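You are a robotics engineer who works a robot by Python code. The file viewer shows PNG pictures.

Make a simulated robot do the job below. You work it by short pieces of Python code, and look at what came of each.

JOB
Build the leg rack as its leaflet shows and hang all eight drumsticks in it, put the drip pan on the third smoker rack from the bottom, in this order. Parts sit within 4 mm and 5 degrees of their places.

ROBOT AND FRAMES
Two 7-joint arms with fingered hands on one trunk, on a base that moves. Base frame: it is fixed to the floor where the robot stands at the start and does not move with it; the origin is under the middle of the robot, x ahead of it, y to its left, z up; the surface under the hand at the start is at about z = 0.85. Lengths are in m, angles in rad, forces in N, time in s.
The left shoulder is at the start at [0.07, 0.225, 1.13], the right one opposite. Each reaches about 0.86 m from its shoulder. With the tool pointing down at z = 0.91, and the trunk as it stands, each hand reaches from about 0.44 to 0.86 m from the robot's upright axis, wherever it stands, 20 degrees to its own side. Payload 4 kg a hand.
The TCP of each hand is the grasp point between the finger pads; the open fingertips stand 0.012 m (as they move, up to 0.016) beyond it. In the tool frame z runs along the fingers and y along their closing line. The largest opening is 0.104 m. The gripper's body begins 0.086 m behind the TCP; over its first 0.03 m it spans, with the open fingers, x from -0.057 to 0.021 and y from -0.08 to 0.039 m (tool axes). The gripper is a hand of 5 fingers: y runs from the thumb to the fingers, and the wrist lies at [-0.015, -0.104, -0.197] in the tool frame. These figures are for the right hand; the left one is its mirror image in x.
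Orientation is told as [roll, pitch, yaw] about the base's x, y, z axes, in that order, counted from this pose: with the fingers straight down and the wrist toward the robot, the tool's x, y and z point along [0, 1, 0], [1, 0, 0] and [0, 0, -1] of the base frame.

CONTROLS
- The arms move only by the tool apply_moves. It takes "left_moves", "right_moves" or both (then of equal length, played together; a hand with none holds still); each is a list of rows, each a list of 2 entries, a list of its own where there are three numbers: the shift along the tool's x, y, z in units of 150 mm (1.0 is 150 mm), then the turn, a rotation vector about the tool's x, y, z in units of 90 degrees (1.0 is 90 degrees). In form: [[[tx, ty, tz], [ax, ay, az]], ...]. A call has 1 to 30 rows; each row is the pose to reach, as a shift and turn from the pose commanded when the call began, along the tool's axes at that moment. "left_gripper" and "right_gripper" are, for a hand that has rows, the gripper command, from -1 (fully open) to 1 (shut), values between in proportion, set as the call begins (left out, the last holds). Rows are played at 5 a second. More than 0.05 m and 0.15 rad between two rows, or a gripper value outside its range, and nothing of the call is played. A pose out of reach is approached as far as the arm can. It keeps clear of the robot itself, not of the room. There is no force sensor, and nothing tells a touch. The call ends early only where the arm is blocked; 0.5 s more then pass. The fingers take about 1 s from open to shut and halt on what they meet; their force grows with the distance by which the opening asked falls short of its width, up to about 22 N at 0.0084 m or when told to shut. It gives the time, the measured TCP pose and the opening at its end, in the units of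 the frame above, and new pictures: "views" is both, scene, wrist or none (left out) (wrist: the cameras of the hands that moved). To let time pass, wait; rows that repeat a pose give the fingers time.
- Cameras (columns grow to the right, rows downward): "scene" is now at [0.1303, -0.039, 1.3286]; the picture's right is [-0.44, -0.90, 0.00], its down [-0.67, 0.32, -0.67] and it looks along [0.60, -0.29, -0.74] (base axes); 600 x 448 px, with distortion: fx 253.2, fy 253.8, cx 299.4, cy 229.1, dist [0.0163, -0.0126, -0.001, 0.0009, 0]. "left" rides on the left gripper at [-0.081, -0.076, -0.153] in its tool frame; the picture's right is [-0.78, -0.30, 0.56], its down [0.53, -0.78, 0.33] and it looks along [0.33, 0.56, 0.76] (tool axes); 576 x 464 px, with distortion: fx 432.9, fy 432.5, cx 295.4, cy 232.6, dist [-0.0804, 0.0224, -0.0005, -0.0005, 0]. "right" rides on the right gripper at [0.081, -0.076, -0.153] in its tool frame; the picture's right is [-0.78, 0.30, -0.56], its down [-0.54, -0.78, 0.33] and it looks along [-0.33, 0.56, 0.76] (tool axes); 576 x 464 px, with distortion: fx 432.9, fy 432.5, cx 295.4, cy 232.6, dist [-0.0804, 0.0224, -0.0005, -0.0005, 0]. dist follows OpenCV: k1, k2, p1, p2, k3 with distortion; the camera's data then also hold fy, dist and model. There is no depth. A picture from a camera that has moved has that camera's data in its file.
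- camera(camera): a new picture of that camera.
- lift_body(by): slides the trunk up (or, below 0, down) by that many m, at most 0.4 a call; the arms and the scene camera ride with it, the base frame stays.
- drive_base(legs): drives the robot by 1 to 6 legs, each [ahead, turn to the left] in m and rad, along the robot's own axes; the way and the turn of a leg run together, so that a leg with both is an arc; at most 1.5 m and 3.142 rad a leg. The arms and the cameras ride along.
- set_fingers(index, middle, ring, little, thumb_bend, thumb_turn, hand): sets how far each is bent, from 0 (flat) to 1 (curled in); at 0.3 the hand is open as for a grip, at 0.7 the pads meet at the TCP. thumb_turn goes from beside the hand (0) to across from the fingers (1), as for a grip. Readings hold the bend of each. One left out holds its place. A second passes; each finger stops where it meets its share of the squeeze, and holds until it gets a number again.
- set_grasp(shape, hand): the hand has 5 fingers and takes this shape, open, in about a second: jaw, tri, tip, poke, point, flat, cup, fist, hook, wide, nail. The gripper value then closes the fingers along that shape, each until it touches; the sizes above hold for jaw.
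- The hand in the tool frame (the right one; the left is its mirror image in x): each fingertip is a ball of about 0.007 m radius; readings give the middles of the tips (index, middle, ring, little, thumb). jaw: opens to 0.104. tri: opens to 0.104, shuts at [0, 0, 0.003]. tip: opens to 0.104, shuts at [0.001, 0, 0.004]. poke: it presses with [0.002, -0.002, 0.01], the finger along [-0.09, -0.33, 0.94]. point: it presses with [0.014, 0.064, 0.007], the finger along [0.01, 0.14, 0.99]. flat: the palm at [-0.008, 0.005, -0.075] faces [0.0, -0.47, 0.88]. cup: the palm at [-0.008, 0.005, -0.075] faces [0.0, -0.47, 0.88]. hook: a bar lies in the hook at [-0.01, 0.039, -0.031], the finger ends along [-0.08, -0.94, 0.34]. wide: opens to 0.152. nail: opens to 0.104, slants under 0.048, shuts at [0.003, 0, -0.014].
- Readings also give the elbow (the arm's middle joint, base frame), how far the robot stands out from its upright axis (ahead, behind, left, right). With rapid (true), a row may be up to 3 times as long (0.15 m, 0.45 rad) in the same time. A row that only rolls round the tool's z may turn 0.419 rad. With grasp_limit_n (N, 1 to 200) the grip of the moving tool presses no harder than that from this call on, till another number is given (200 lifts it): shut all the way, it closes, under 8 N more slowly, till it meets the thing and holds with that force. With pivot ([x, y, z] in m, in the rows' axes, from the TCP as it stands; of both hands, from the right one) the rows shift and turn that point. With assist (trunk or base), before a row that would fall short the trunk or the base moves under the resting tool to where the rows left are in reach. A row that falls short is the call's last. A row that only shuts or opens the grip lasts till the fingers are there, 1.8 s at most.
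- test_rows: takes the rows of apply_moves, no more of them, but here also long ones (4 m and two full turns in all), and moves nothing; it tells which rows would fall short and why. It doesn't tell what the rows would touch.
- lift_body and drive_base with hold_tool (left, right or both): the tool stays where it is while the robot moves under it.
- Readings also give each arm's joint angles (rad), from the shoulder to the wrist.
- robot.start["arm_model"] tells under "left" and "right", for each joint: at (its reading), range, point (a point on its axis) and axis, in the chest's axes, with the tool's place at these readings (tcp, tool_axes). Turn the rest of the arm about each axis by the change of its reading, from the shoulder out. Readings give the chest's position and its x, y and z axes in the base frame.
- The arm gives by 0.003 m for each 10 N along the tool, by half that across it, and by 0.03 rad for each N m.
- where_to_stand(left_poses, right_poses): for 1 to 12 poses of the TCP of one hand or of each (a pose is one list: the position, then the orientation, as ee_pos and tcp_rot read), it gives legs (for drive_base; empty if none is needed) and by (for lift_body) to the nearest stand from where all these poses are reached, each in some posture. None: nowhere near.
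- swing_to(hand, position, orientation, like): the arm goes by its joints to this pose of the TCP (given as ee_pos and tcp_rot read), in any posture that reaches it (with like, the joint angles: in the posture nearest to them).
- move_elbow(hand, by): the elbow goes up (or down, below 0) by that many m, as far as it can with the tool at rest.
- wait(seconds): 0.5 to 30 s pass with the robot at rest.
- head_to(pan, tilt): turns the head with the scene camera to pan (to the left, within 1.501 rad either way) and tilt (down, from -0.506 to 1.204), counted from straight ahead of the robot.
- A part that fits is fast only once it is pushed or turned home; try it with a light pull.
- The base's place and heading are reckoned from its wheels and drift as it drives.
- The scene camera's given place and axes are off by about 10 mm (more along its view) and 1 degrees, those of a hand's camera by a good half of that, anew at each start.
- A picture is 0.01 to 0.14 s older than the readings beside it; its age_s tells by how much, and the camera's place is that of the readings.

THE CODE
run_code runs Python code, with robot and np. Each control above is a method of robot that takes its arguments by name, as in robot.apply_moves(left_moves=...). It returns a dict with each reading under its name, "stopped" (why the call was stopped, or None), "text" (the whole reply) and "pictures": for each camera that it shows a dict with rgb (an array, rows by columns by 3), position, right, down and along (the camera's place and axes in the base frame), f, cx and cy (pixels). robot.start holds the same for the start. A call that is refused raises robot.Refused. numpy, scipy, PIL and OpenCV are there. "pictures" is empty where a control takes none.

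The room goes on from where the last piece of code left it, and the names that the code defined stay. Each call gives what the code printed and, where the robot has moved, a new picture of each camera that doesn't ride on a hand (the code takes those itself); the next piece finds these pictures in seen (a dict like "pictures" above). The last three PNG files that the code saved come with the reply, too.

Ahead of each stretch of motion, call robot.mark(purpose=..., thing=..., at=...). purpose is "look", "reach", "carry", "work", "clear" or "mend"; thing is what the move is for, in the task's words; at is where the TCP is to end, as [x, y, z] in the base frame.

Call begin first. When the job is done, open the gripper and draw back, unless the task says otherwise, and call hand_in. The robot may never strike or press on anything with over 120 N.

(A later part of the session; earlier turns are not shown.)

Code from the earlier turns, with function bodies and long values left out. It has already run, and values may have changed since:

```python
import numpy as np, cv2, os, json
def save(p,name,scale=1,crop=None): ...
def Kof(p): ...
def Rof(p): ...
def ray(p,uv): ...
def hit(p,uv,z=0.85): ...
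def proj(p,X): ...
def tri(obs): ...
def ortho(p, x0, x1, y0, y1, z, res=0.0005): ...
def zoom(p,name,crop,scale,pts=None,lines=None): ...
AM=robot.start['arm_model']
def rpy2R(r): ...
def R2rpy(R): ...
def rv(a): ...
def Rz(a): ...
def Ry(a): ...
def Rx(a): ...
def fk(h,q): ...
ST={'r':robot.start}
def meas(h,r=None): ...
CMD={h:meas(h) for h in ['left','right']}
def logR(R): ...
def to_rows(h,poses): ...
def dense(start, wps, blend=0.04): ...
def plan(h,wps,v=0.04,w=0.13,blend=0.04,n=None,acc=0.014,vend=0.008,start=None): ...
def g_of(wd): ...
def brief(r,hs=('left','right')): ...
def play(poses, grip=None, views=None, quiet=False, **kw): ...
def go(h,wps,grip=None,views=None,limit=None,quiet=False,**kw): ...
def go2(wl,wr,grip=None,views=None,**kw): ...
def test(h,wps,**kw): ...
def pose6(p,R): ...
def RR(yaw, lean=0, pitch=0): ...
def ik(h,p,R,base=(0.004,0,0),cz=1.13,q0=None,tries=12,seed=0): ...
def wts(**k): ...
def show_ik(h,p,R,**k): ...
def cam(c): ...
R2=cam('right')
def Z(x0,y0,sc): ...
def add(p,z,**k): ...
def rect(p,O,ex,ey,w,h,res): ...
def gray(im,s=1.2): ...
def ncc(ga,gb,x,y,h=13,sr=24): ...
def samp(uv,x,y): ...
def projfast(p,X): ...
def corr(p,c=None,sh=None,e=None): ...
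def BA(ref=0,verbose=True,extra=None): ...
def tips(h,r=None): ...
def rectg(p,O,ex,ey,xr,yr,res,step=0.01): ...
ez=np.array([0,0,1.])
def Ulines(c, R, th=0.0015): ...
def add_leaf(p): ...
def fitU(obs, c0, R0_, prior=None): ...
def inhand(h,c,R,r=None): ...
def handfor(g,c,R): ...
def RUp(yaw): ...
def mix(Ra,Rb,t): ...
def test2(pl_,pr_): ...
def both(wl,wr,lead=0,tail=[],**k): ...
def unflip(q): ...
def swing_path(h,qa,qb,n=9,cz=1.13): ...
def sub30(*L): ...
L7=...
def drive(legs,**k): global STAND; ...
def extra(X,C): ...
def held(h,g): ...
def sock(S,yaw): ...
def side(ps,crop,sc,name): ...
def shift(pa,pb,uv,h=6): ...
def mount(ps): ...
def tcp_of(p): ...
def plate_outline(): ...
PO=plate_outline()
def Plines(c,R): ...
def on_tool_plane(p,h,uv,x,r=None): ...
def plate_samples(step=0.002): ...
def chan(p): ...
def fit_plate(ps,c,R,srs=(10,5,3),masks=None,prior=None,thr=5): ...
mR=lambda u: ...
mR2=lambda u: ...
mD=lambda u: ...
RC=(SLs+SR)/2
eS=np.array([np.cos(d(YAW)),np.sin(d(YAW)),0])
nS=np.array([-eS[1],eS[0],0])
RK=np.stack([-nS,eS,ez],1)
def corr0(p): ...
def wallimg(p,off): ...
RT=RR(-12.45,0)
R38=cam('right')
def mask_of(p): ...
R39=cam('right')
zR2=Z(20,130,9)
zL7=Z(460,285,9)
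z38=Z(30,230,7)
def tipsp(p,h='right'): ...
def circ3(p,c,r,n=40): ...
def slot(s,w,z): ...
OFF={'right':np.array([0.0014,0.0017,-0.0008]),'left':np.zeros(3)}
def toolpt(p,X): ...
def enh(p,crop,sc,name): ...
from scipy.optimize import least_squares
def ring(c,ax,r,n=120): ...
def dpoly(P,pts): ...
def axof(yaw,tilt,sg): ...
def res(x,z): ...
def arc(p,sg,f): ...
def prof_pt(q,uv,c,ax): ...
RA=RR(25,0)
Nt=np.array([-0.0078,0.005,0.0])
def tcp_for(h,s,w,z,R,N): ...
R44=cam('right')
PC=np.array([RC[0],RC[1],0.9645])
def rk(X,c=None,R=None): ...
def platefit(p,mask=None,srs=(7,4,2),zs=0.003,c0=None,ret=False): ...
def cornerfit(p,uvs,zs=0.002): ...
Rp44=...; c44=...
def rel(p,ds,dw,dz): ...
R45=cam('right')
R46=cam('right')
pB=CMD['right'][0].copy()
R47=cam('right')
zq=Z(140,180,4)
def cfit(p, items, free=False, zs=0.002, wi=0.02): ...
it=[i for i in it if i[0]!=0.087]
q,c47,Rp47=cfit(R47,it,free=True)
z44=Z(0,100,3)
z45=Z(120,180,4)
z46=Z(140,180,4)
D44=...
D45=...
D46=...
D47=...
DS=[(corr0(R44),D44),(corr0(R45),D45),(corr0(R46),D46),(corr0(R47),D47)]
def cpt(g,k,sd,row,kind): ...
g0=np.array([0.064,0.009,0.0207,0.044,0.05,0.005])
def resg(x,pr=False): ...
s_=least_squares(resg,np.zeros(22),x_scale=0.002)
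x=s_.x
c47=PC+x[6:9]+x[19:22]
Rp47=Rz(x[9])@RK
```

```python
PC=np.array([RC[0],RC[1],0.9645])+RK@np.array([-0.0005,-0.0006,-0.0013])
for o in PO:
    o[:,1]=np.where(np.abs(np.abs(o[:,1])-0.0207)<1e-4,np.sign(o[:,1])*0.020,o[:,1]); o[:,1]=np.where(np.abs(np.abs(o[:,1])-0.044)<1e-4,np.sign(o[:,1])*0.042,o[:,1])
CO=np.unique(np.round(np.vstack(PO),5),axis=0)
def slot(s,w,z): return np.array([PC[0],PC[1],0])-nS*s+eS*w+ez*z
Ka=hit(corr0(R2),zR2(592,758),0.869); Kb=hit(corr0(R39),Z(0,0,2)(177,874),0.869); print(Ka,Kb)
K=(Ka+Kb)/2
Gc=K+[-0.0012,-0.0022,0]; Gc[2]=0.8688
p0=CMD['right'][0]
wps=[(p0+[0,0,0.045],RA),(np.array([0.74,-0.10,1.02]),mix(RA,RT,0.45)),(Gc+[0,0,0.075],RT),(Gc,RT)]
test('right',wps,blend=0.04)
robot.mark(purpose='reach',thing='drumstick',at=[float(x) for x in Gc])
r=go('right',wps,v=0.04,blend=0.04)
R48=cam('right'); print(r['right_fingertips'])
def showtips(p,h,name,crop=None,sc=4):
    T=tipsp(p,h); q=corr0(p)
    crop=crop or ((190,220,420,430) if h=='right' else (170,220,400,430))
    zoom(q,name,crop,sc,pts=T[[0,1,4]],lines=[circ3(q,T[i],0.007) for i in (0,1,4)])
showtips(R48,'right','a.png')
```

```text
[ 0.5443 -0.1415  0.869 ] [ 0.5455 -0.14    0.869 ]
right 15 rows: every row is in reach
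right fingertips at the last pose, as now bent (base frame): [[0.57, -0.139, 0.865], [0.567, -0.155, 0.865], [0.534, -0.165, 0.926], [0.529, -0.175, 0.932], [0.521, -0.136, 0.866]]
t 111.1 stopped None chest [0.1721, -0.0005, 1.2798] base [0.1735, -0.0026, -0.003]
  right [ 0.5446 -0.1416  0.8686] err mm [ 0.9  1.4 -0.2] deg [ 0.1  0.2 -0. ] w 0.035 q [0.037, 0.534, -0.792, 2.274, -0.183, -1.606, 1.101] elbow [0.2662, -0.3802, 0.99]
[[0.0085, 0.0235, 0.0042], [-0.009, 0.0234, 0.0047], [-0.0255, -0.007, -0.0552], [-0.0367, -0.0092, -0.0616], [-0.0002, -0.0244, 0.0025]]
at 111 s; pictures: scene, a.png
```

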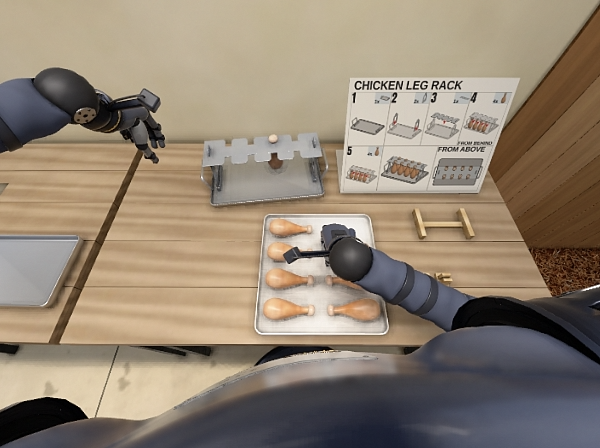

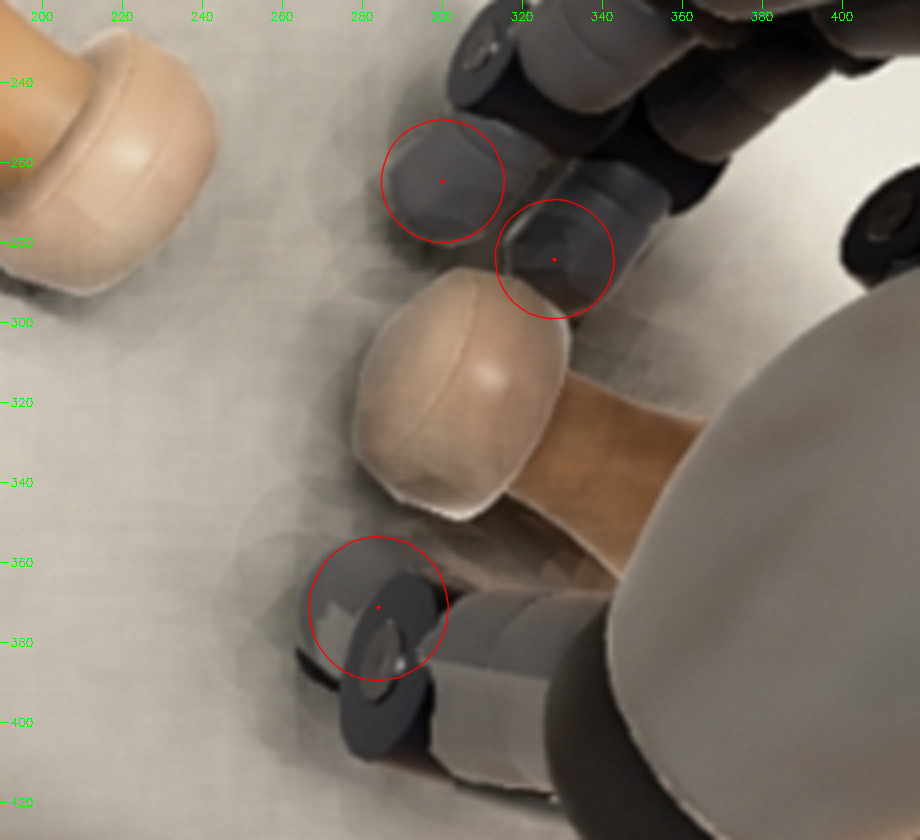

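```python
def closelift(h,sg,dp=(0,0,0),F=4,top=0.03):
    p1=CMD[h][0]+np.array(dp); R=CMD[h][1]
    r=play({h:[(p1,R)]},{h:1.0},grasp_limit_n=F,quiet=True); w=r[h+'_gripper_width']; print('closed',w,r[h+'_fingertips'])
    if not 0.016<w<0.027: return r
    return go(h,[(arc(p1,sg,f),R) for f in (0.25,0.5,0.75,1.0)]+[(arc(p1,sg,1)+[0,0,top],R)],v=0.015,vend=0.015)
robot.mark(purpose='carry',thing='drumstick',at=[float(x) for x in tcp_for('right',0.096,0.0277,0.976,RA,Nt)])
r=closelift('right',-1)
R49=cam('right'); P26=cam('scene'); print(r['right_fingertips'])
showtips(R49,'right','a.png',(200,230,400,400),5)
```

```text
closed 0.0217 [[0.0094, 0.0181, 0.0038], [-0.0097, 0.0177, 0.0039], [-0.025, -0.0071, -0.0583], [-0.0364, -0.009, -0.0644], [0.0001, -0.0188, 0.0035]]
t 114.3 stopped None chest [0.1723, -0.0006, 1.2795] base [0.1735, -0.0026, -0.003]
  right [ 0.5424 -0.159   0.9719] err mm [  3.    3.5 -31.9] deg [ 0.1  0.1 -0. ] w 0.0191 q [0.194, 0.517, -0.679, 2.51, -0.007, -1.944, 0.995] elbow [0.3136, -0.3754, 0.9968]
[[0.0092, 0.0133, 0.0028], [-0.0087, 0.0167, 0.0029], [-0.0249, -0.0057, -0.0623], [-0.0365, -0.0057, -0.0679], [0.0007, -0.0162, 0.0024]]
at 114 s; pictures: scene, a.png
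```

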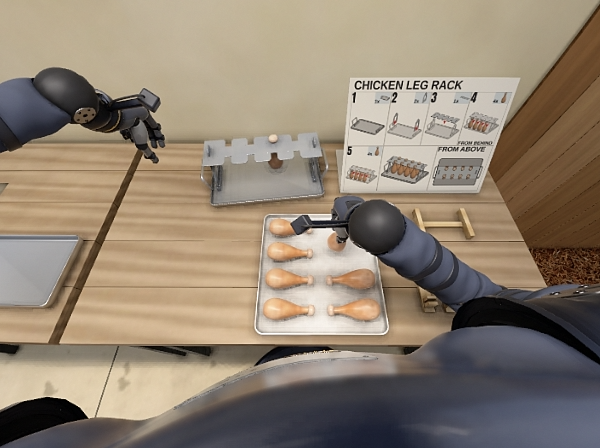

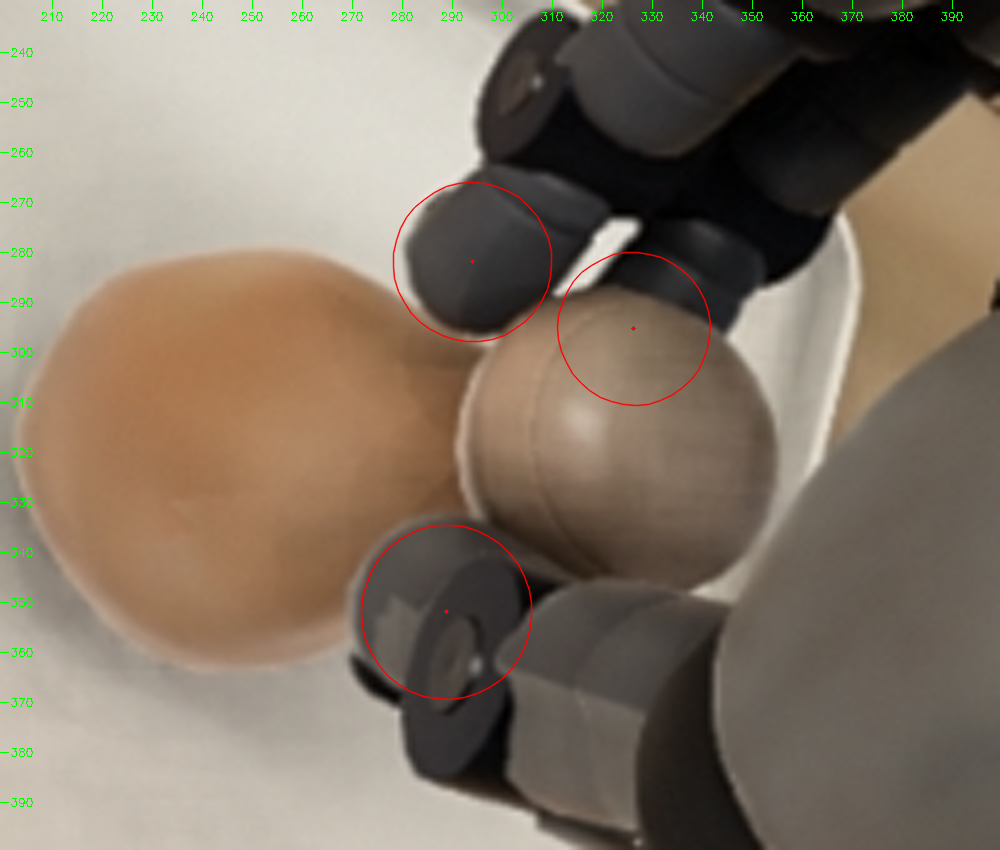

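```python
print(r['text'])
tr=robot.test_rows(right_moves=[[[0,0,0],[0,0,0]]]); print(tr['text']); print(tipsp(R49))
print(AM['right']['range'])
```

```text
time_s: 114.3
left_ee_pos: [0.803, 0.2185, 1.0504]
left_tcp_rot: [0.0, -0.006, -0.092]
left_gripper_width: 0.033
left_shape: tri
left_bend: [0.56, 0.57, 0.95, 0.96, 0.57, 1.0]
left_fingertips: [[-0.0076, 0.0247, 0.0037], [0.0096, 0.0245, 0.0037], [0.0246, -0.0066, -0.0558], [0.0358, -0.0077, -0.0622], [0.0008, -0.025, 0.0036]]
left_joint angles: [1.658, 0.836, -1.791, 1.679, 1.089, -0.965, 0.946]
left_elbow: [0.4783, 0.4578, 1.2971]
right_ee_pos: [0.5424, -0.159, 0.9719]
right_tcp_rot: [0.002, 0.003, -0.218]
right_gripper_width: 0.0191
right_shape: tri
right_bend: [0.65, 0.64, 1.0, 1.0, 0.63, 1.0]
right_fingertips: [[0.0092, 0.0133, 0.0028], [-0.0087, 0.0167, 0.0029], [-0.0249, -0.0057, -0.0623], [-0.0365, -0.0057, -0.0679], [0.0007, -0.0162, 0.0024]]
right_joint angles: [0.194, 0.517, -0.679, 2.51, -0.007, -1.944, 0.995]
right_elbow: [0.3136, -0.3754, 0.9968]
right hand out of reach, approached as far as the arm can: row 8 (row 8: joint 4 at its end (1 is at the shoulder); short by 0.006 m and 0.0 rad)
right joints allow a turn about the tool's z of: [0.524, 0.0]
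trunk travel left (down, up): [-0.776, 0.164]
robot x, y, heading: [0.1735, -0.0026, -0.003]
stands out: [0.692, 0.27, 0.531, 0.454]
chest position: [0.1723, -0.0006, 1.2795]
chest axes: [[1.0, -0.0011, -0.0003], [0.0011, 1.0, 0.0], [0.0003, 0.0, 1.0]]
head pan, tilt: [-0.201, 1.049]
every row is in reach
right fingertips at the last pose, as now bent (base frame): [[0.558, -0.153, 0.968], [0.556, -0.171, 0.968], [0.531, -0.182, 1.033], [0.528, -0.193, 1.039], [0.527, -0.154, 0.968]]
[[ 0.5577 -0.1514  0.9666]
 [ 0.5571 -0.1696  0.9665]
 [ 0.5319 -0.1808  1.0317]
 [ 0.5294 -0.1921  1.0373]
 [ 0.527  -0.1533  0.9671]]
[[-1.15192, 2.96706], [-0.40143, 2.56563], [-2.56563, 2.56563], [0.03491, 2.51327], [-2.86234, 2.86234], [-2.00713, 2.00713], [-3.00197, 3.00197]]
at 114 s; pictures: scene
```

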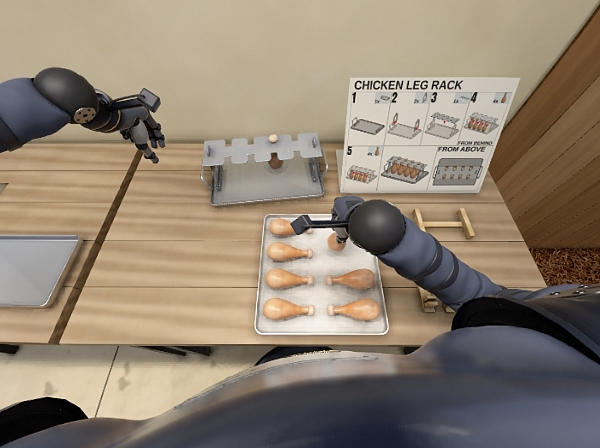

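```python
import re,json
def resync(h):
    tr=robot.test_rows(**{h+'_moves':[[[0,0,0],[0,0,0]]]})['text']
    T=np.array(json.loads(re.search(r'\(base frame\): (\[\[.*\]\])',tr).group(1))); R=CMD[h][1]
    p=(T-np.array(ST['r'][h+'_fingertips'])@R.T).mean(0)-OFF[h]; print('resync',CMD[h][0],'->',p); CMD[h]=(p,R)
resync('right')
def hang(p,kuv,buv,y0=0.0005):
    q=corr0(p); t,R=tcp_of(p); o=R.T@(np.array(q['position'])-t)
    dk=R.T@ray(q,kuv); K=o+dk*(y0-o[1])/dk[1]; db=R.T@ray(q,buv)
    b=(o-K)@db; L=-b+np.sqrt(b*b-((o-K)@(o-K)-0.076**2)); B=o+db*L; u=(B-K)/0.076
    N=K+u*(0.0127-K[2])/u[2]
    print('knob',np.round(K*1000,1),'body',np.round(B*1000,1),'tilt x,y',np.round(np.degrees(np.arctan2(u[:2],u[2])),1),'neck',np.round(N*1000,1)); return K,u,N
hang(R44,(321,322),(268,322.5))
R50=cam('right'); z5=Z(200,230,5)
hang(R50,z5(620,440),z5(240,455))
showtips(R50,'right','a.png',(200,230,400,400),5)
```

```text
resync [ 0.5394 -0.1625  1.0038] -> [ 0.5407 -0.1599  0.9708]
knob [-6.6  0.5 -2.9] body [-16.6  19.7  69.9] tilt x,y [-7.8 14.8] neck [-8.7  4.6 12.7]
knob [-4.4  0.5 -7.5] body [-3.1 13.3 67.4] tilt x,y [1.  9.7] neck [-4.   4.  12.7]
at 114 s; pictures: scene, a.png
```

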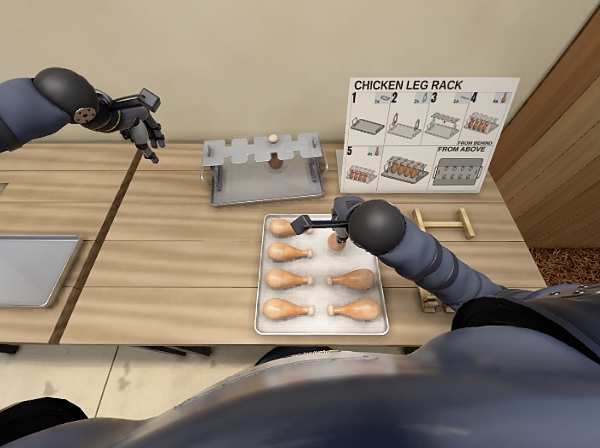

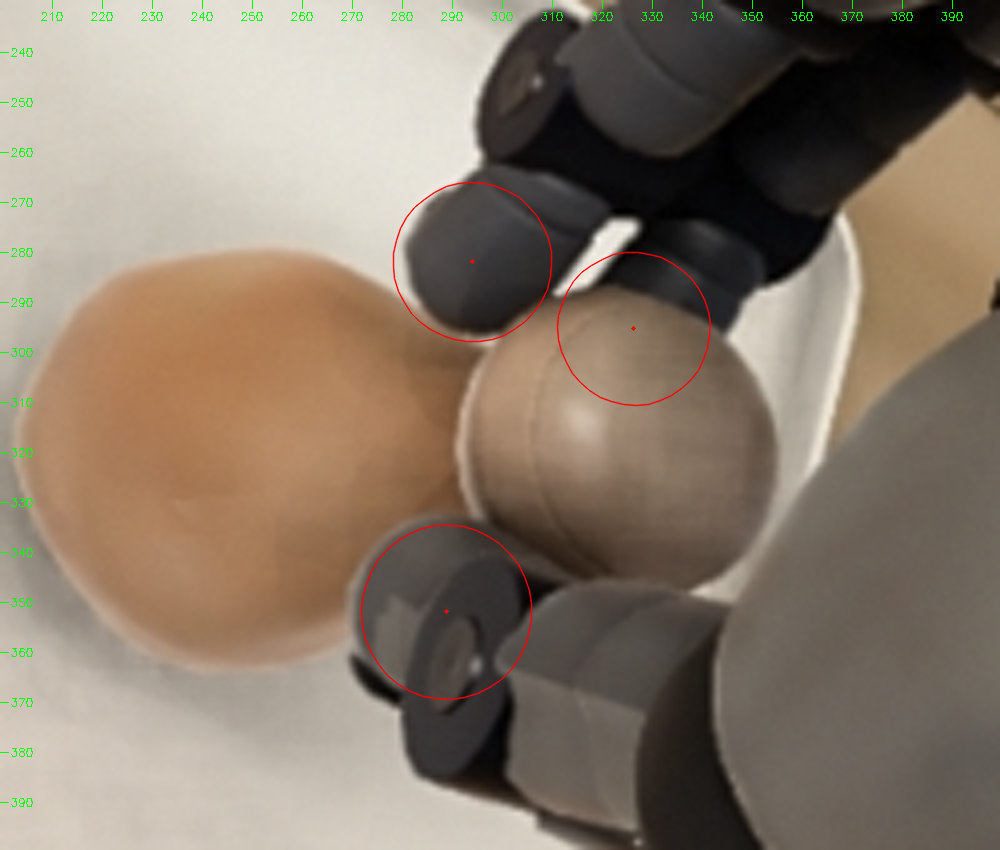

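```python
def short(r,h): return 'out of reach' in r['text']
def over(h,s,R,N,mid,w=0.078,zt=1.112,ze=1.005):
    return mid+[(tcp_for(h,s,w,zt,R,N),R),(tcp_for(h,s,w,ze,R,N),R)]
RB=RR(2,0); N2=np.array([-0.004,0.004,0]); s0=0.096
p0=CMD['right'][0]
wps=over('right',s0,RB,N2,[(p0+[0.035,0,0.03],RT),(np.array([0.70,-0.135,1.10]),mix(RT,RB,0.5))])
tr=test('right',wps,v=0.03,blend=0.04)
if 'every row' in tr['text']:
    r=go('right',wps,v=0.03,blend=0.04)
    R51=cam('right'); P27=cam('scene'); print(r['right_fingertips'],short(r,'right'))
    zoom(corr0(R51),'a.png',(0,100,380,464),3,lines=Plines(PC,RK))
    zoom(corr0(P27),'b.png',(190,90,340,220),6)
```

```text
right 20 rows: every row is in reach
right fingertips at the last pose, as now bent (base frame): [[0.937, -0.116, 1.002], [0.94, -0.134, 1.002], [0.918, -0.151, 1.067], [0.919, -0.163, 1.073], [0.907, -0.125, 1.002]]
t 118.8 stopped None chest [0.1731, 0.0008, 1.2804] base [0.1735, -0.0026, -0.003]
  right [ 0.9223 -0.127   1.0042] err mm [ 0.6 -0.4 -0.8] deg [-0.2 -0.1 -0.1] w 0.018 q [1.147, 0.218, -0.88, 0.949, 0.571, -1.182, 0.515] elbow [0.5434, -0.2847, 1.1568]
[[0.0092, 0.0133, 0.0028], [-0.0089, 0.0162, 0.0041], [-0.0249, -0.0057, -0.0623], [-0.0365, -0.0057, -0.0679], [0.0013, -0.0145, 0.0027]] False
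at 119 s; pictures: scene, a.png, b.png
```

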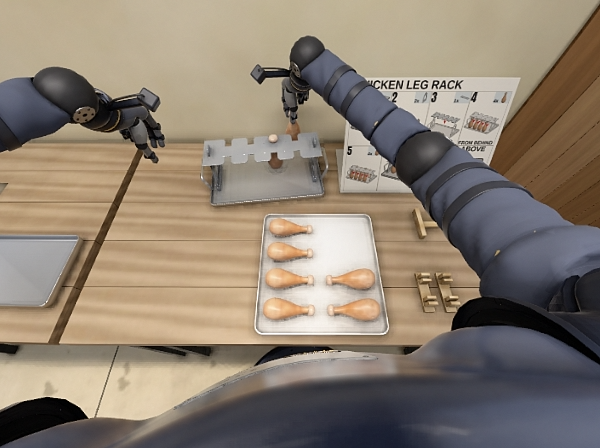

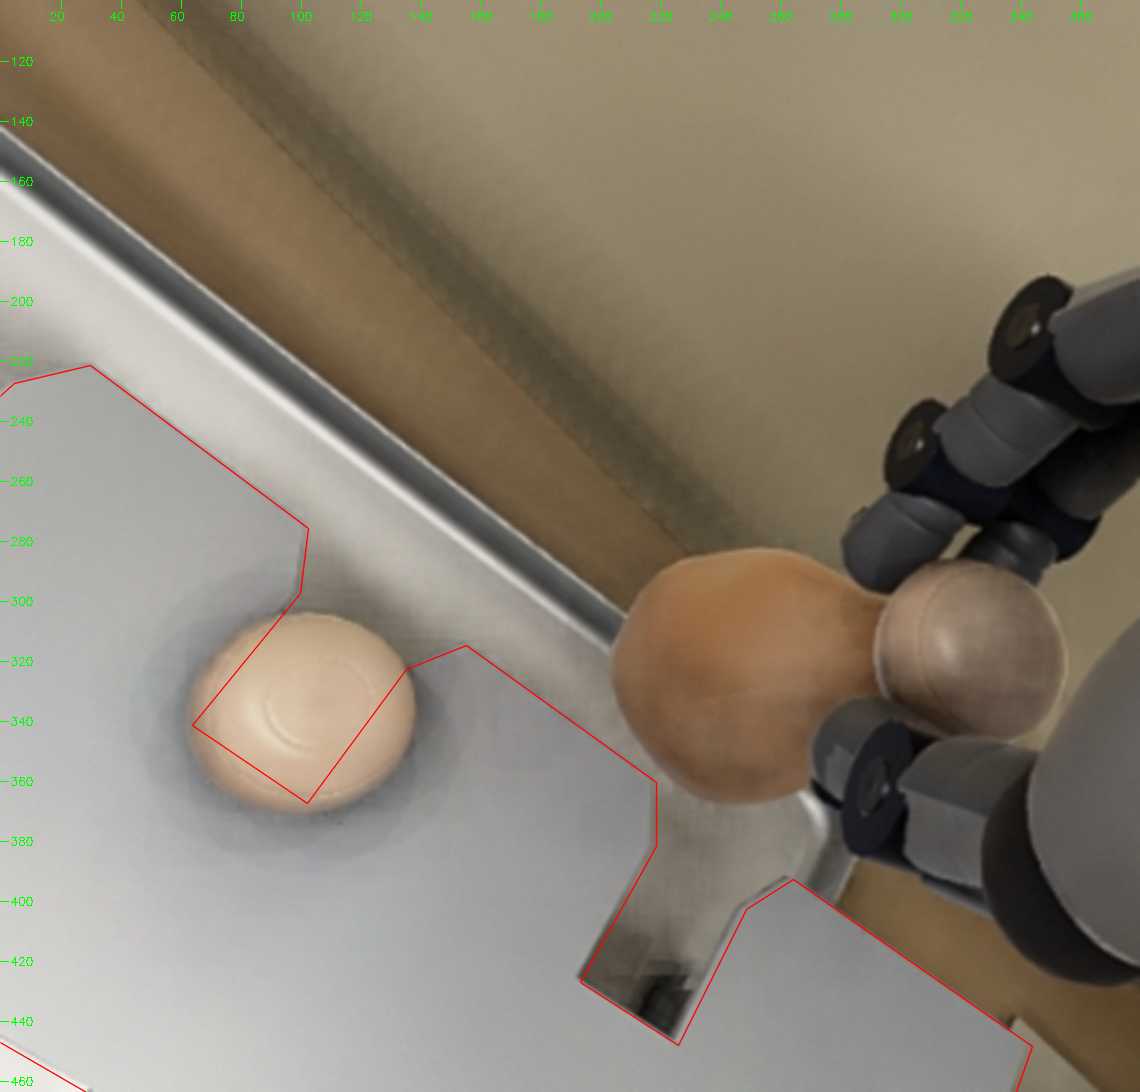

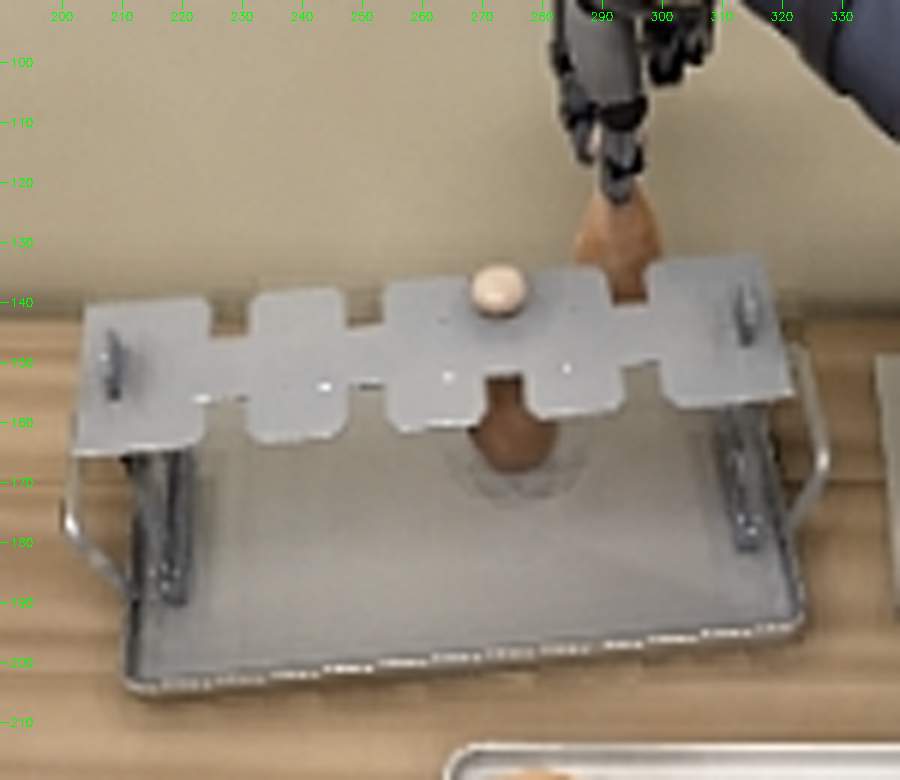

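```python
zq=Z(0,100,3)
q,c51,Rp51=cornerfit(R51,[zq(*p) for p in [(91,365),(308,528),(466,645),(655,782),(578,978),(674,1044),(790,876),(742,906)]])
K,u,N2=hang(R51,zq(971,650),zq(737,676),y0=0.001)
t,R=tcp_of(R51); print('tcp',rk(t,c51,Rp51),'tips',[rk(x,c51,Rp51) for x in tipsp(R51)[[0,1,4]]],'neck',rk(t+R@N2,c51,Rp51),'knob',rk(t+R@K,c51,Rp51))
print('first knob',rk(hit(q,zq(301,713),c51[2]+0.0065),c51,Rp51))
X,e=tri([(q,zq(737,676)),(corr0(P27),Z(190,90,6)(619,250))]); print('body',rk(X,c51,Rp51),toolpt(R51,X),e)
```

```text
shift [-0.1  0.4 -1.1] yaw -0.05 rms 0.34
knob [-4.1  1.  -7.4] body [-3.1 10.6 68. ] tilt x,y [0.8 7.2] neck [-3.8  3.6 12.7]
tcp [92.8 73.4 40.8] tips [array([82. , 85.4, 38. ]), array([99.6, 90.6, 36.8]), array([93.4, 58.8, 38.1])] neck [96.2 77.4 28.2] knob [96.8 74.9 48.3]
first knob [32.8 27.4  6.5]
body [ 93.8  80.7 -16.2] [-0.0017  0.0071  0.0571] [array([5.1, 1.2]), array([-0.8,  0.5])]
at 119 s; pictures: none, as the robot has not moved
```

```python
pA=CMD['right'][0].copy()
r=go('right',[(rel(pA,0.0003,-0.014,-0.0285),RB),(rel(pA,0.0003,-0.0485,-0.0285),RB)],v=0.010,blend=0.01,vend=0.005,limit=3)
R52=cam('right'); P28=cam('scene'); print(r['right_fingertips'])
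zoom(corr0(R52),'a.png',(140,180,420,464),4,lines=Plines(c51,Rp51))
print([shift(P27,P28,uv) for uv in ((205,165),(321,156),(212,203),(322,193))])
t,R=tcp_of(R52); print('tcp',rk(t,c51,Rp51),'neck',rk(t+R@N2,c51,Rp51))
```

```text
t 120.8 stopped None chest [0.1731, 0.0007, 1.2803] base [0.1735, -0.0026, -0.003]
  right [ 0.8756 -0.1212  0.9753] err mm [ 2.2  1.1 -1.2] deg [-0.1  0.2 -0.3] w 0.019 q [1.011, 0.309, -0.885, 1.218, 0.518, -1.257, 0.63] elbow [0.5195, -0.3116, 1.1215]
[[0.0092, 0.0133, 0.0028], [-0.0088, 0.0151, 0.0042], [-0.0261, -0.0059, -0.0609], [-0.0356, -0.0069, -0.0667], [0.001, -0.0162, 0.0014]]
[array([0.18, 0.03]), array([ 0.14, -0.09]), array([ 0.  , -0.01]), array([0.03, 0.04])]
tcp [93.  25.4 13.4] neck [96.4 29.4  0.7]
at 121 s; pictures: scene, a.png
```

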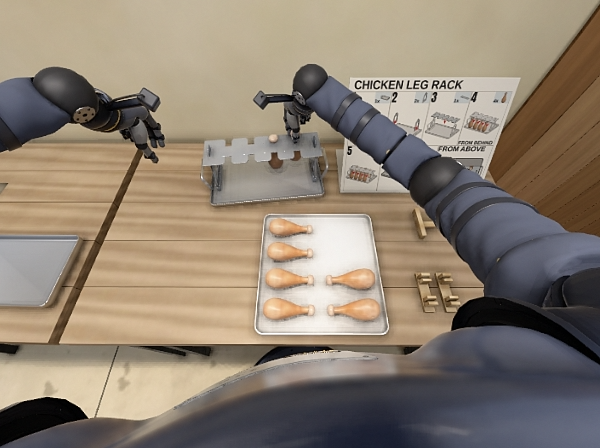

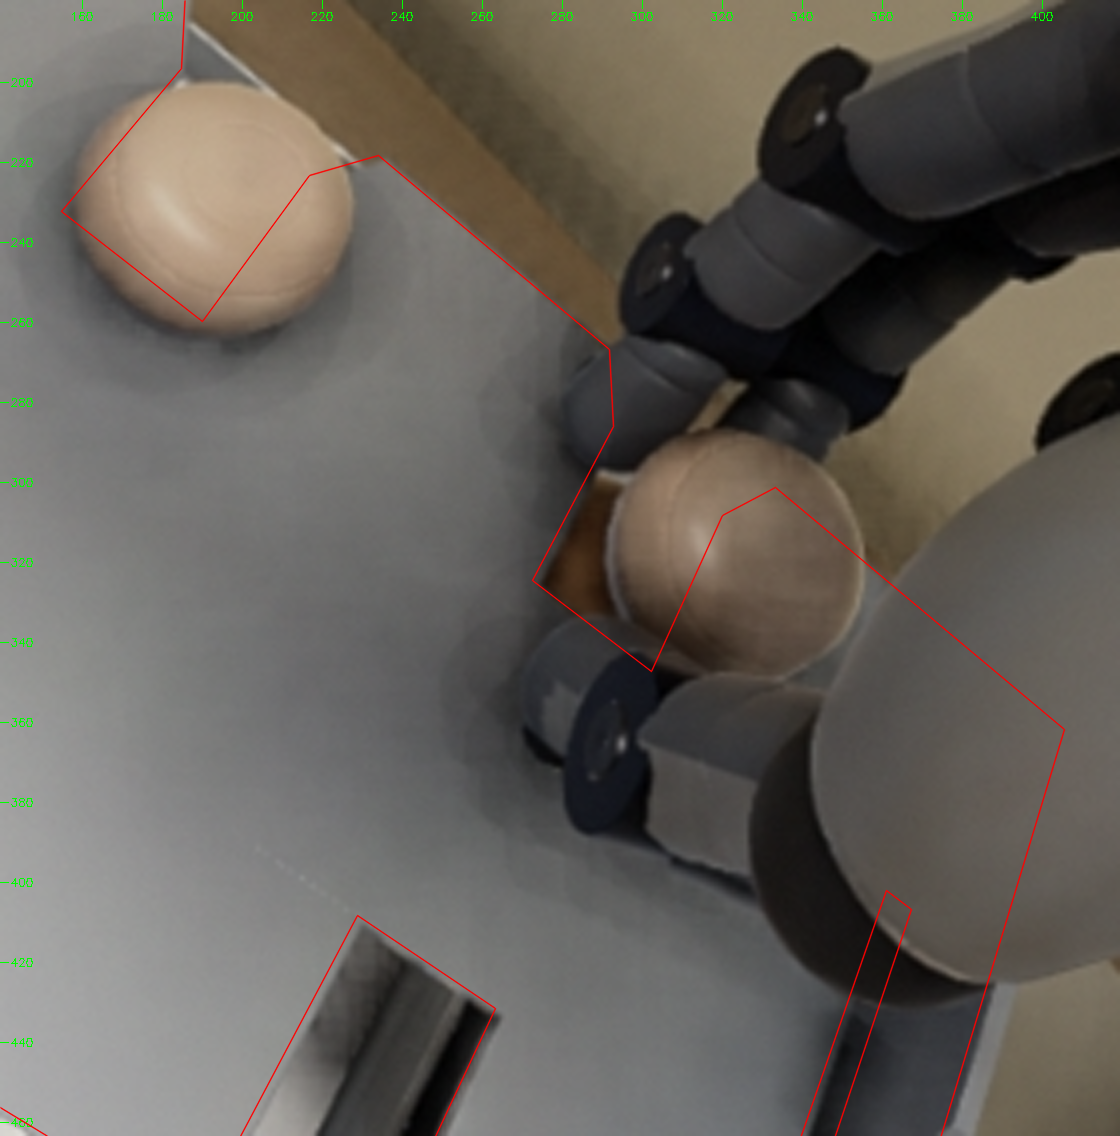

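```python
pB=CMD['right'][0].copy()
robot.mark(purpose='clear',thing='drumstick',at=[float(x) for x in rel(pB,0,0,0.04)])
r=play({'right':[(rel(pB,0.001,-0.001,0),RB),(rel(pB,0.002,-0.001,0),RB)]},{'right':g_of(0.032)})
R53=cam('right')
zoom(corr0(R53),'a.png',(140,180,420,464),4,lines=Plines(c51,Rp51))
```

```text
t 121.7 stopped None chest [0.173, 0.0007, 1.2804] base [0.1735, -0.0026, -0.003]
  right [ 0.8745 -0.123   0.9766] err mm [2.3 1.2 0.1] deg [-0.1  0.2 -0.2] w 0.0272 q [1.009, 0.314, -0.885, 1.223, 0.518, -1.257, 0.628] elbow [0.5219, -0.3128, 1.1223]
at 122 s; pictures: scene, a.png
```

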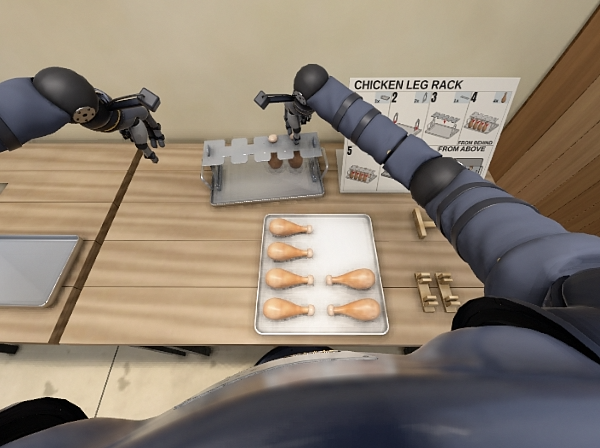

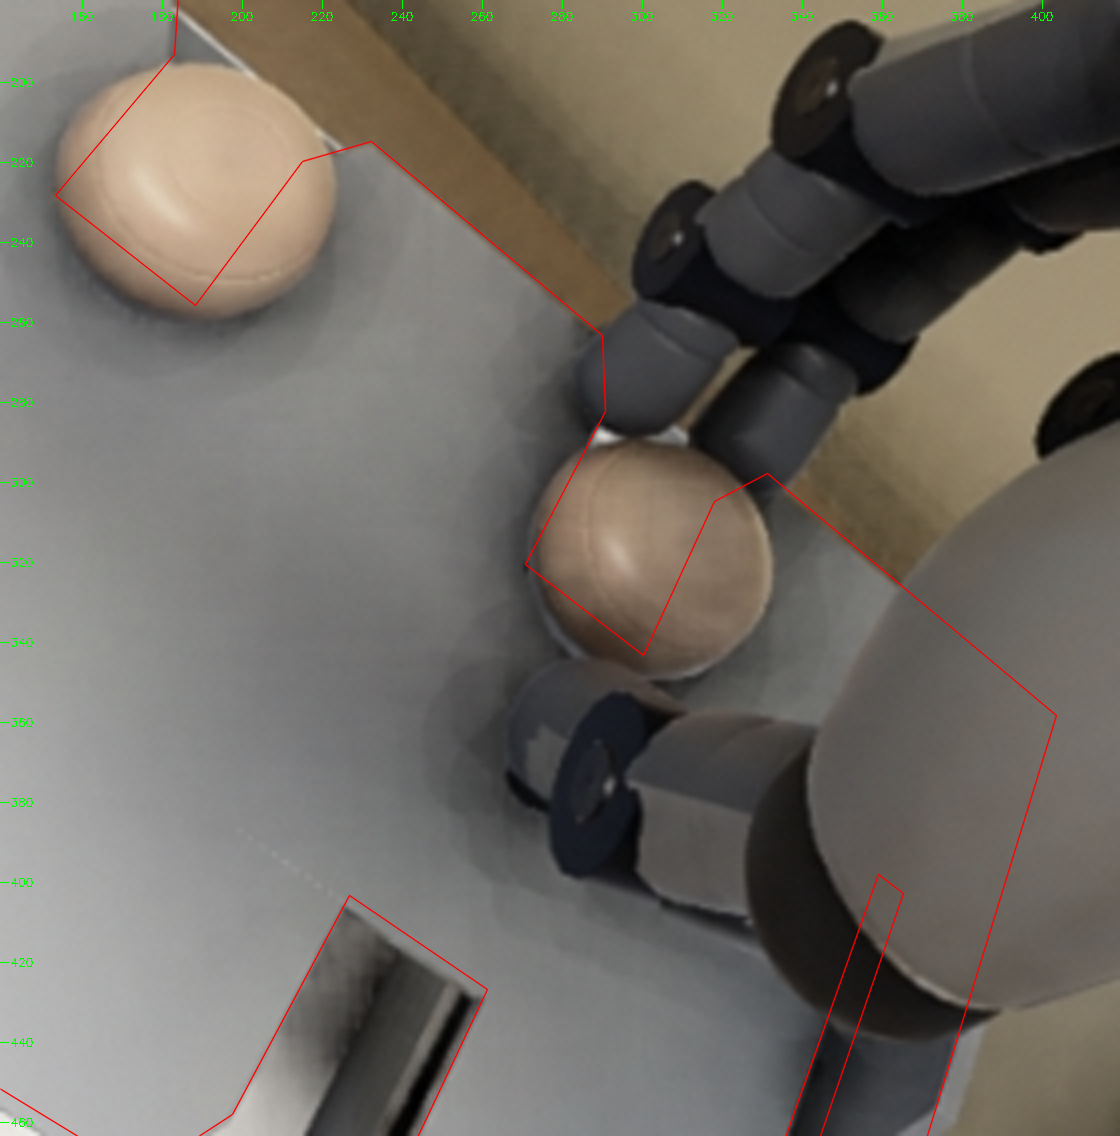

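```python
zq=Z(140,180,4)
q,c53,Rp53=cornerfit(R53,[zq(*p) for p in [(344,906),(479,998),(365,146),(600,340),(229,1118)]])
print(rk(hit(q,zq(650,560),c53[2]+0.0065),c53,Rp53),rk(hit(q,zq(196,191),c53[2]+0.0065),c53,Rp53))
R54=cam('right'); side([R53,R54],(240,220,400,400),4,'a.png')
print(CMD['left'][0],meas('left')[0],tcp_of(cam('left'))[0])
for nm,pic,uv in (('L1',R2,zR2(597,240)),('L1',L7,zL7(372,266)),('L1',R38,z38(358,263)),('L2',R2,zR2(246,655)),('L2',L7,zL7(608,913))): print(nm,hit(corr0(pic),uv,0.869))
```

```text
shift [-0.1 -0.3 -1.4] yaw -0.07 rms 0.6
[97.6 27.5  6.5] [33.4 27.9  6.5]
[0.8   0.215 1.05 ] [0.803  0.2185 1.0505] [0.8032 0.2192 1.0506]
L1 [ 0.625  -0.1104  0.869 ]
L1 [ 0.625  -0.1114  0.869 ]
L1 [ 0.6251 -0.1099  0.869 ]
L2 [ 0.5552 -0.0944  0.869 ]
L2 [ 0.5547 -0.0955  0.869 ]
at 123 s; pictures: a.png
```

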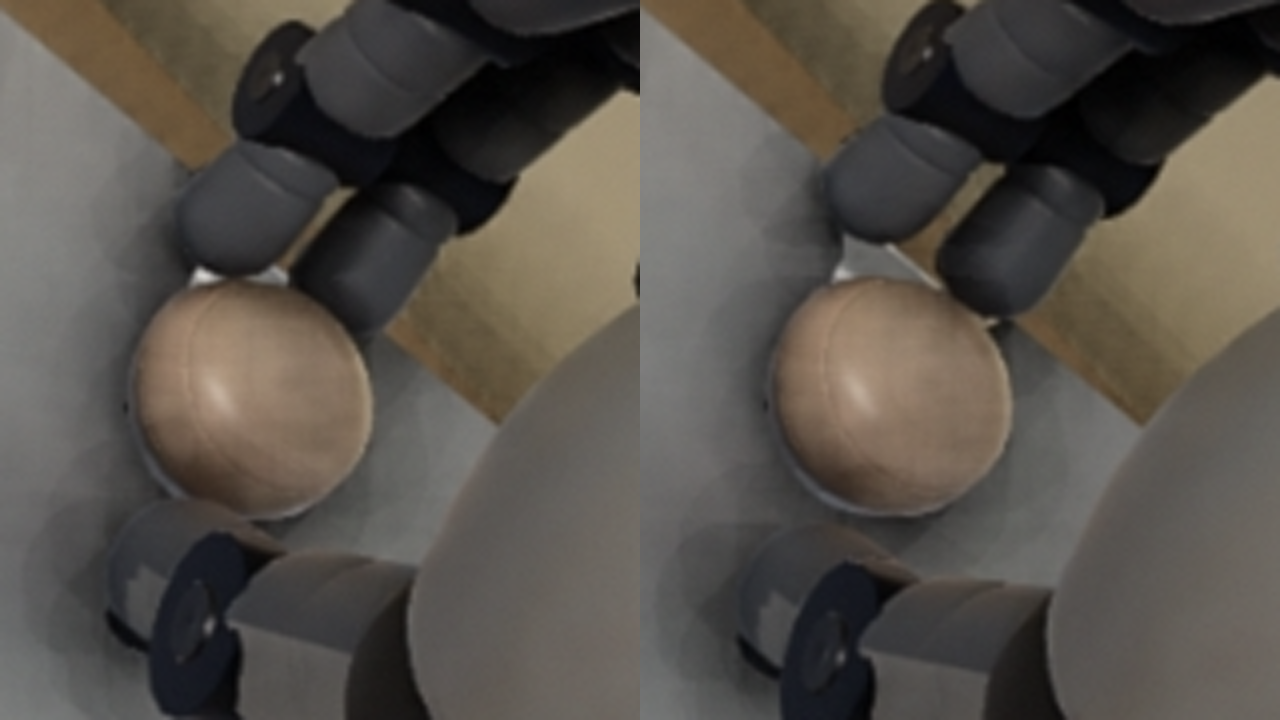

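```python
OFF['left']=np.array([0.002,0.002,0.0])
KL1=np.array([0.625,-0.1106,0.869]); Gc=KL1-OFF['left']; Gc[2]=0.869
p0=CMD['right'][0]
wr=[(p0+[0,0,0.05],RB),(np.array([0.72,-0.19,1.04]),RR(-4,0)),(np.array([0.62,-0.37,1.01]),RT)]
wl=[(np.array([0.66,0.0,1.0]),RT),(Gc+[0,0,0.07],RT),(Gc,RT)]
test('right',wr,blend=0.04); test('left',wl,blend=0.04)
```

```text
right 13 rows: every row is in reach
right fingertips at the last pose, as now bent (base frame): [[0.646, -0.365, 1.006], [0.642, -0.383, 1.006], [0.609, -0.392, 1.066], [0.605, -0.403, 1.072], [0.598, -0.364, 1.007]]
left 15 rows: every row is in reach
left fingertips at the last pose, as now bent (base frame): [[0.646, -0.123, 0.866], [0.65, -0.107, 0.866], [0.623, -0.084, 0.926], [0.624, -0.073, 0.932], [0.6, -0.105, 0.867]]
at 123 s; pictures: scene
```

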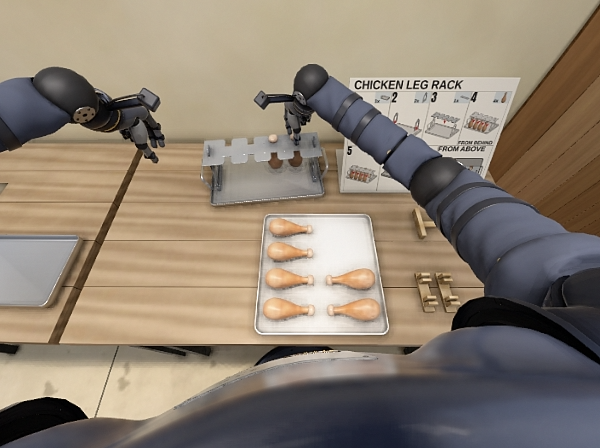

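```python
def hand_pts(h,p,R):
    sg=1 if h=='right' else -1
    return p+np.array([[0,0,0],[0,0.02,-0.06],[sg*-0.015,-0.02,-0.11],[sg*0.081,-0.076,-0.153],[sg*0.04,-0.076,-0.153],[sg*-0.015,-0.104,-0.197]])@R.T
def gap(pl_,pr_): return [round(float(np.linalg.norm(hand_pts('left',*a)[:,None]-hand_pts('right',*b)[None],axis=2).min()),3) for a,b in zip(pl_,pr_)]
def pair(wl,wr,leadl=0,leadr=0,kl={},kr={}):
    a=[CMD['left']]*leadl+plan('left',wl,**kl); b=[CMD['right']]*leadr+plan('right',wr,**kr); n=max(len(a),len(b))
    return a+[a[-1]]*(n-len(a)),b+[b[-1]]*(n-len(b))
pl_,pr_=pair(wl,wr,leadl=4,kl=dict(blend=0.05),kr=dict(blend=0.04))
g=gap(pl_,pr_); print(g); test2(pl_,pr_)
if min(g)>0.13:
    robot.mark(purpose='reach',thing='drumstick',at=[float(x) for x in Gc])
    r=play({'left':pl_,'right':pr_},{'left':g_of(0.04)},grasp_limit_n=4); print(short(r,0))
    L16=cam('left'); showtips(L16,'left','a.png'); print(r['left_fingertips'])
```

```text
[0.21, 0.204, 0.208, 0.219, 0.22, 0.216, 0.218, 0.22, 0.222, 0.218, 0.209, 0.195, 0.175, 0.15, 0.132, 0.139, 0.154, 0.167, 0.175]
19 ['every row is in reach']
t 127.0 stopped None chest [0.1721, -0.0011, 1.2798] base [0.1735, -0.0026, -0.003]
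  left [ 0.624  -0.1095  0.8698] err mm [1.  3.1 0.8] deg [0.1 0.1 0.1] w 0.038 q [1.283, 0.03, -1.95, 1.655, 0.555, -1.274, 1.747] elbow [0.558, 0.214, 1.1768]
  right [ 0.6206 -0.3682  1.0085] err mm [ 0.6  1.8 -1.5] deg [-0.1 -0.1 -0.1] w 0.0326 q [0.309, 1.445, -0.513, 2.244, 0.782, -1.147, 1.098] elbow [0.2712, -0.5509, 1.2362]
False
[[-0.0083, 0.0272, 0.005], [0.0087, 0.0271, 0.005], [0.0246, -0.0066, -0.0558], [0.0358, -0.0077, -0.0622], [0.0002, -0.028, 0.0034]]
at 127 s; pictures: scene, a.png
```

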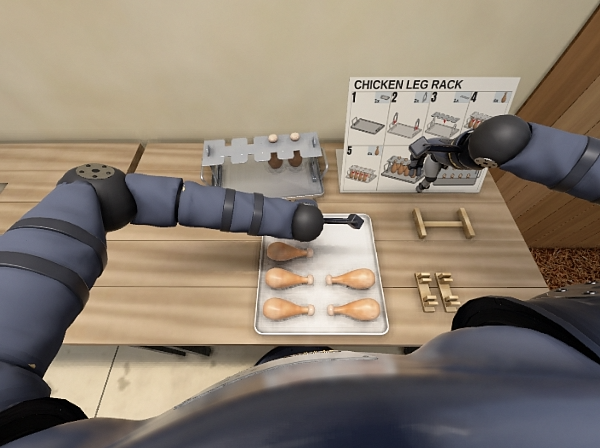

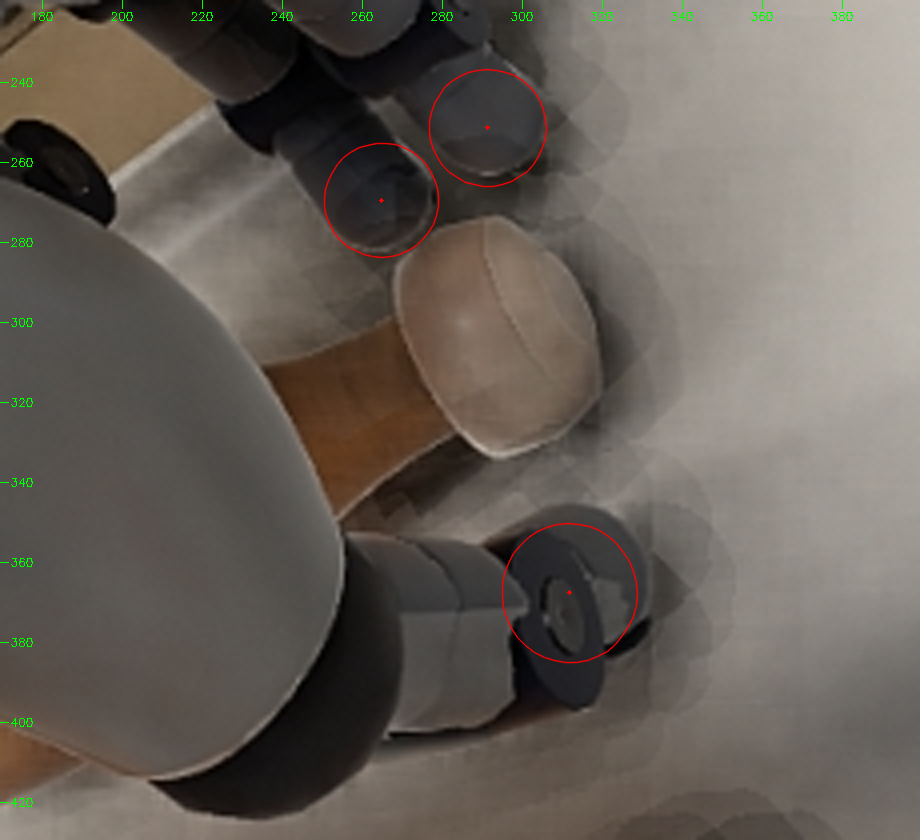

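```python
def knobtool(p,uv,z=0.869):
    X=hit(corr0(p),uv,z); k=toolpt(p,X); print('knob',X,'tool',np.round(k*1000,1),'tcp',tcp_of(p)[0]); return k
knobtool(R48,Z(190,220,4)(462,394)); k=knobtool(L16,Z(170,220,4)(497,336))
```

```text
knob [ 0.5419 -0.1407  0.869 ] tool [ 0.8 -1.4 -2. ] tcp [ 0.5431 -0.1418  0.867 ]
knob [ 0.6251 -0.1126  0.869 ] tool [-2.5  0.8  1.4] tcp [ 0.6248 -0.1101  0.8705]
at 127 s; pictures: none, as the robot has not moved
```

```python
dp=RT@np.array([-0.003,0.0005,0.0008]); p1=CMD['left'][0]+dp
tr=test('left',[(arc(p1,1,f),RT) for f in (0.25,0.5,0.75,1.0)]+[(arc(p1,1,1)+[0,0,0.03],RT)])
if 'every row' in tr['text']:
    robot.mark(purpose='carry',thing='drumstick',at=[float(x) for x in slot(-0.032,0.025,0.976)])
    r=closelift('left',1,dp=dp,F=3.5); print(short(r,0))
    L17=cam('left'); P29=cam('scene'); print(r['left_fingertips'])
    showtips(L17,'left','a.png',(200,220,400,390),5)
```

```text
left 6 rows: every row is in reach
left fingertips at the last pose, as now bent (base frame): [[0.653, -0.107, 1.0], [0.657, -0.091, 1.001], [0.627, -0.068, 1.061], [0.628, -0.057, 1.067], [0.601, -0.088, 1.002]]
closed 0.0253 [[-0.0081, 0.019, 0.004], [0.0092, 0.0199, 0.0031], [0.0246, -0.0066, -0.0558], [0.0358, -0.0077, -0.0622], [-0.0005, -0.0203, 0.0031]]
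t 130.2 stopped None chest [0.172, -0.0011, 1.2794] base [0.1735, -0.0026, -0.003]
  left [ 0.629  -0.0924  1.0048] err mm [1.8 3.7 1.6] deg [0.1 0.1 0.1] w 0.009 q [1.518, 0.127, -1.763, 1.883, 0.808, -1.426, 1.663] elbow [0.5712, 0.2469, 1.2578]
False
[[-0.0086, 0.0116, 0.0042], [0.0089, 0.012, 0.004], [0.0246, -0.0066, -0.0558], [0.0358, -0.0077, -0.0622], [0.0011, -0.012, 0.0035]]
at 130 s; pictures: scene, a.png
```

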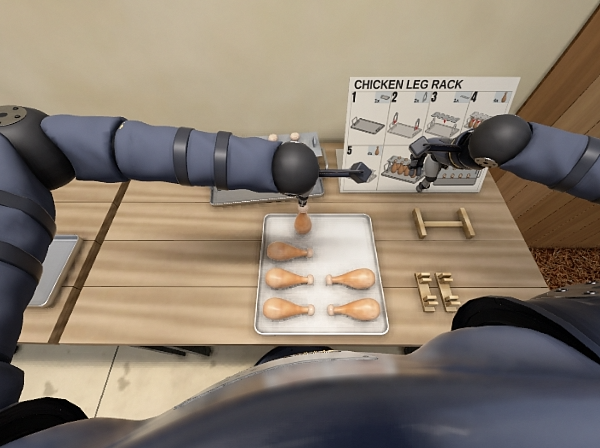

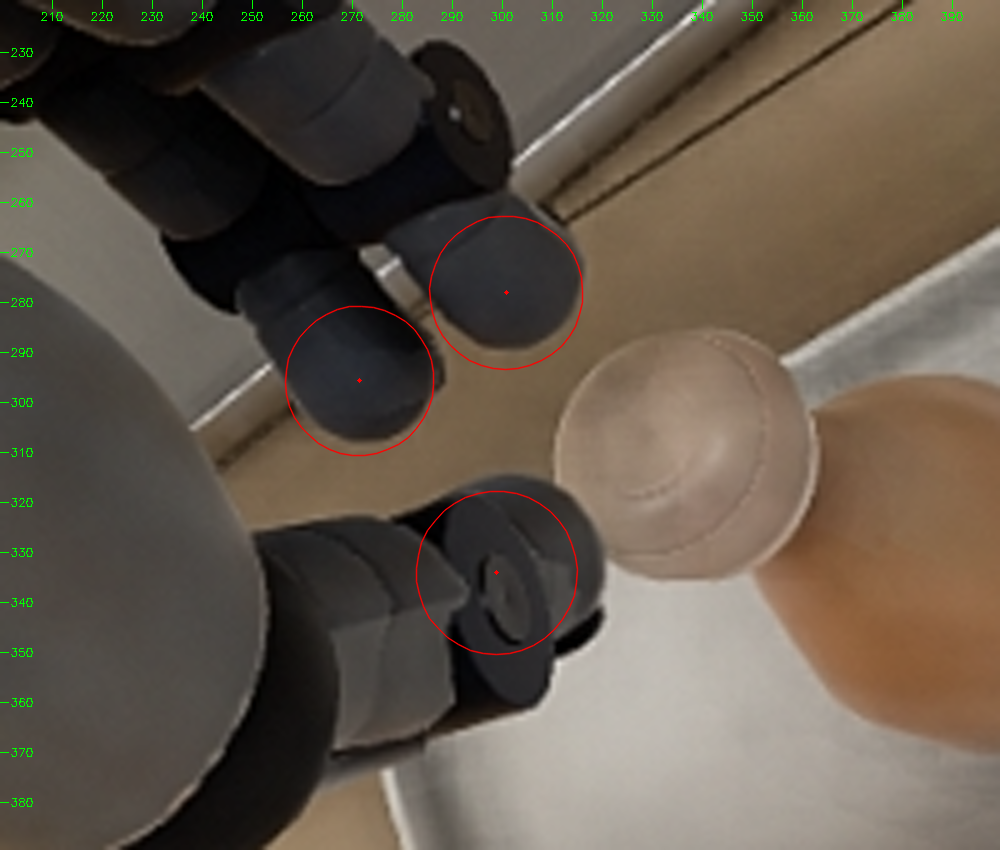

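```python
L18=cam('left'); P30=cam('scene'); R55=cam('right')
side([L17,L18],(200,200,480,440),3,'a.png'); side([P29,P30],(250,170,390,300),6,'b.png'); save(R55,'c.png',2)
```

```text
at 130 s; pictures: a.png, b.png, c.png
```

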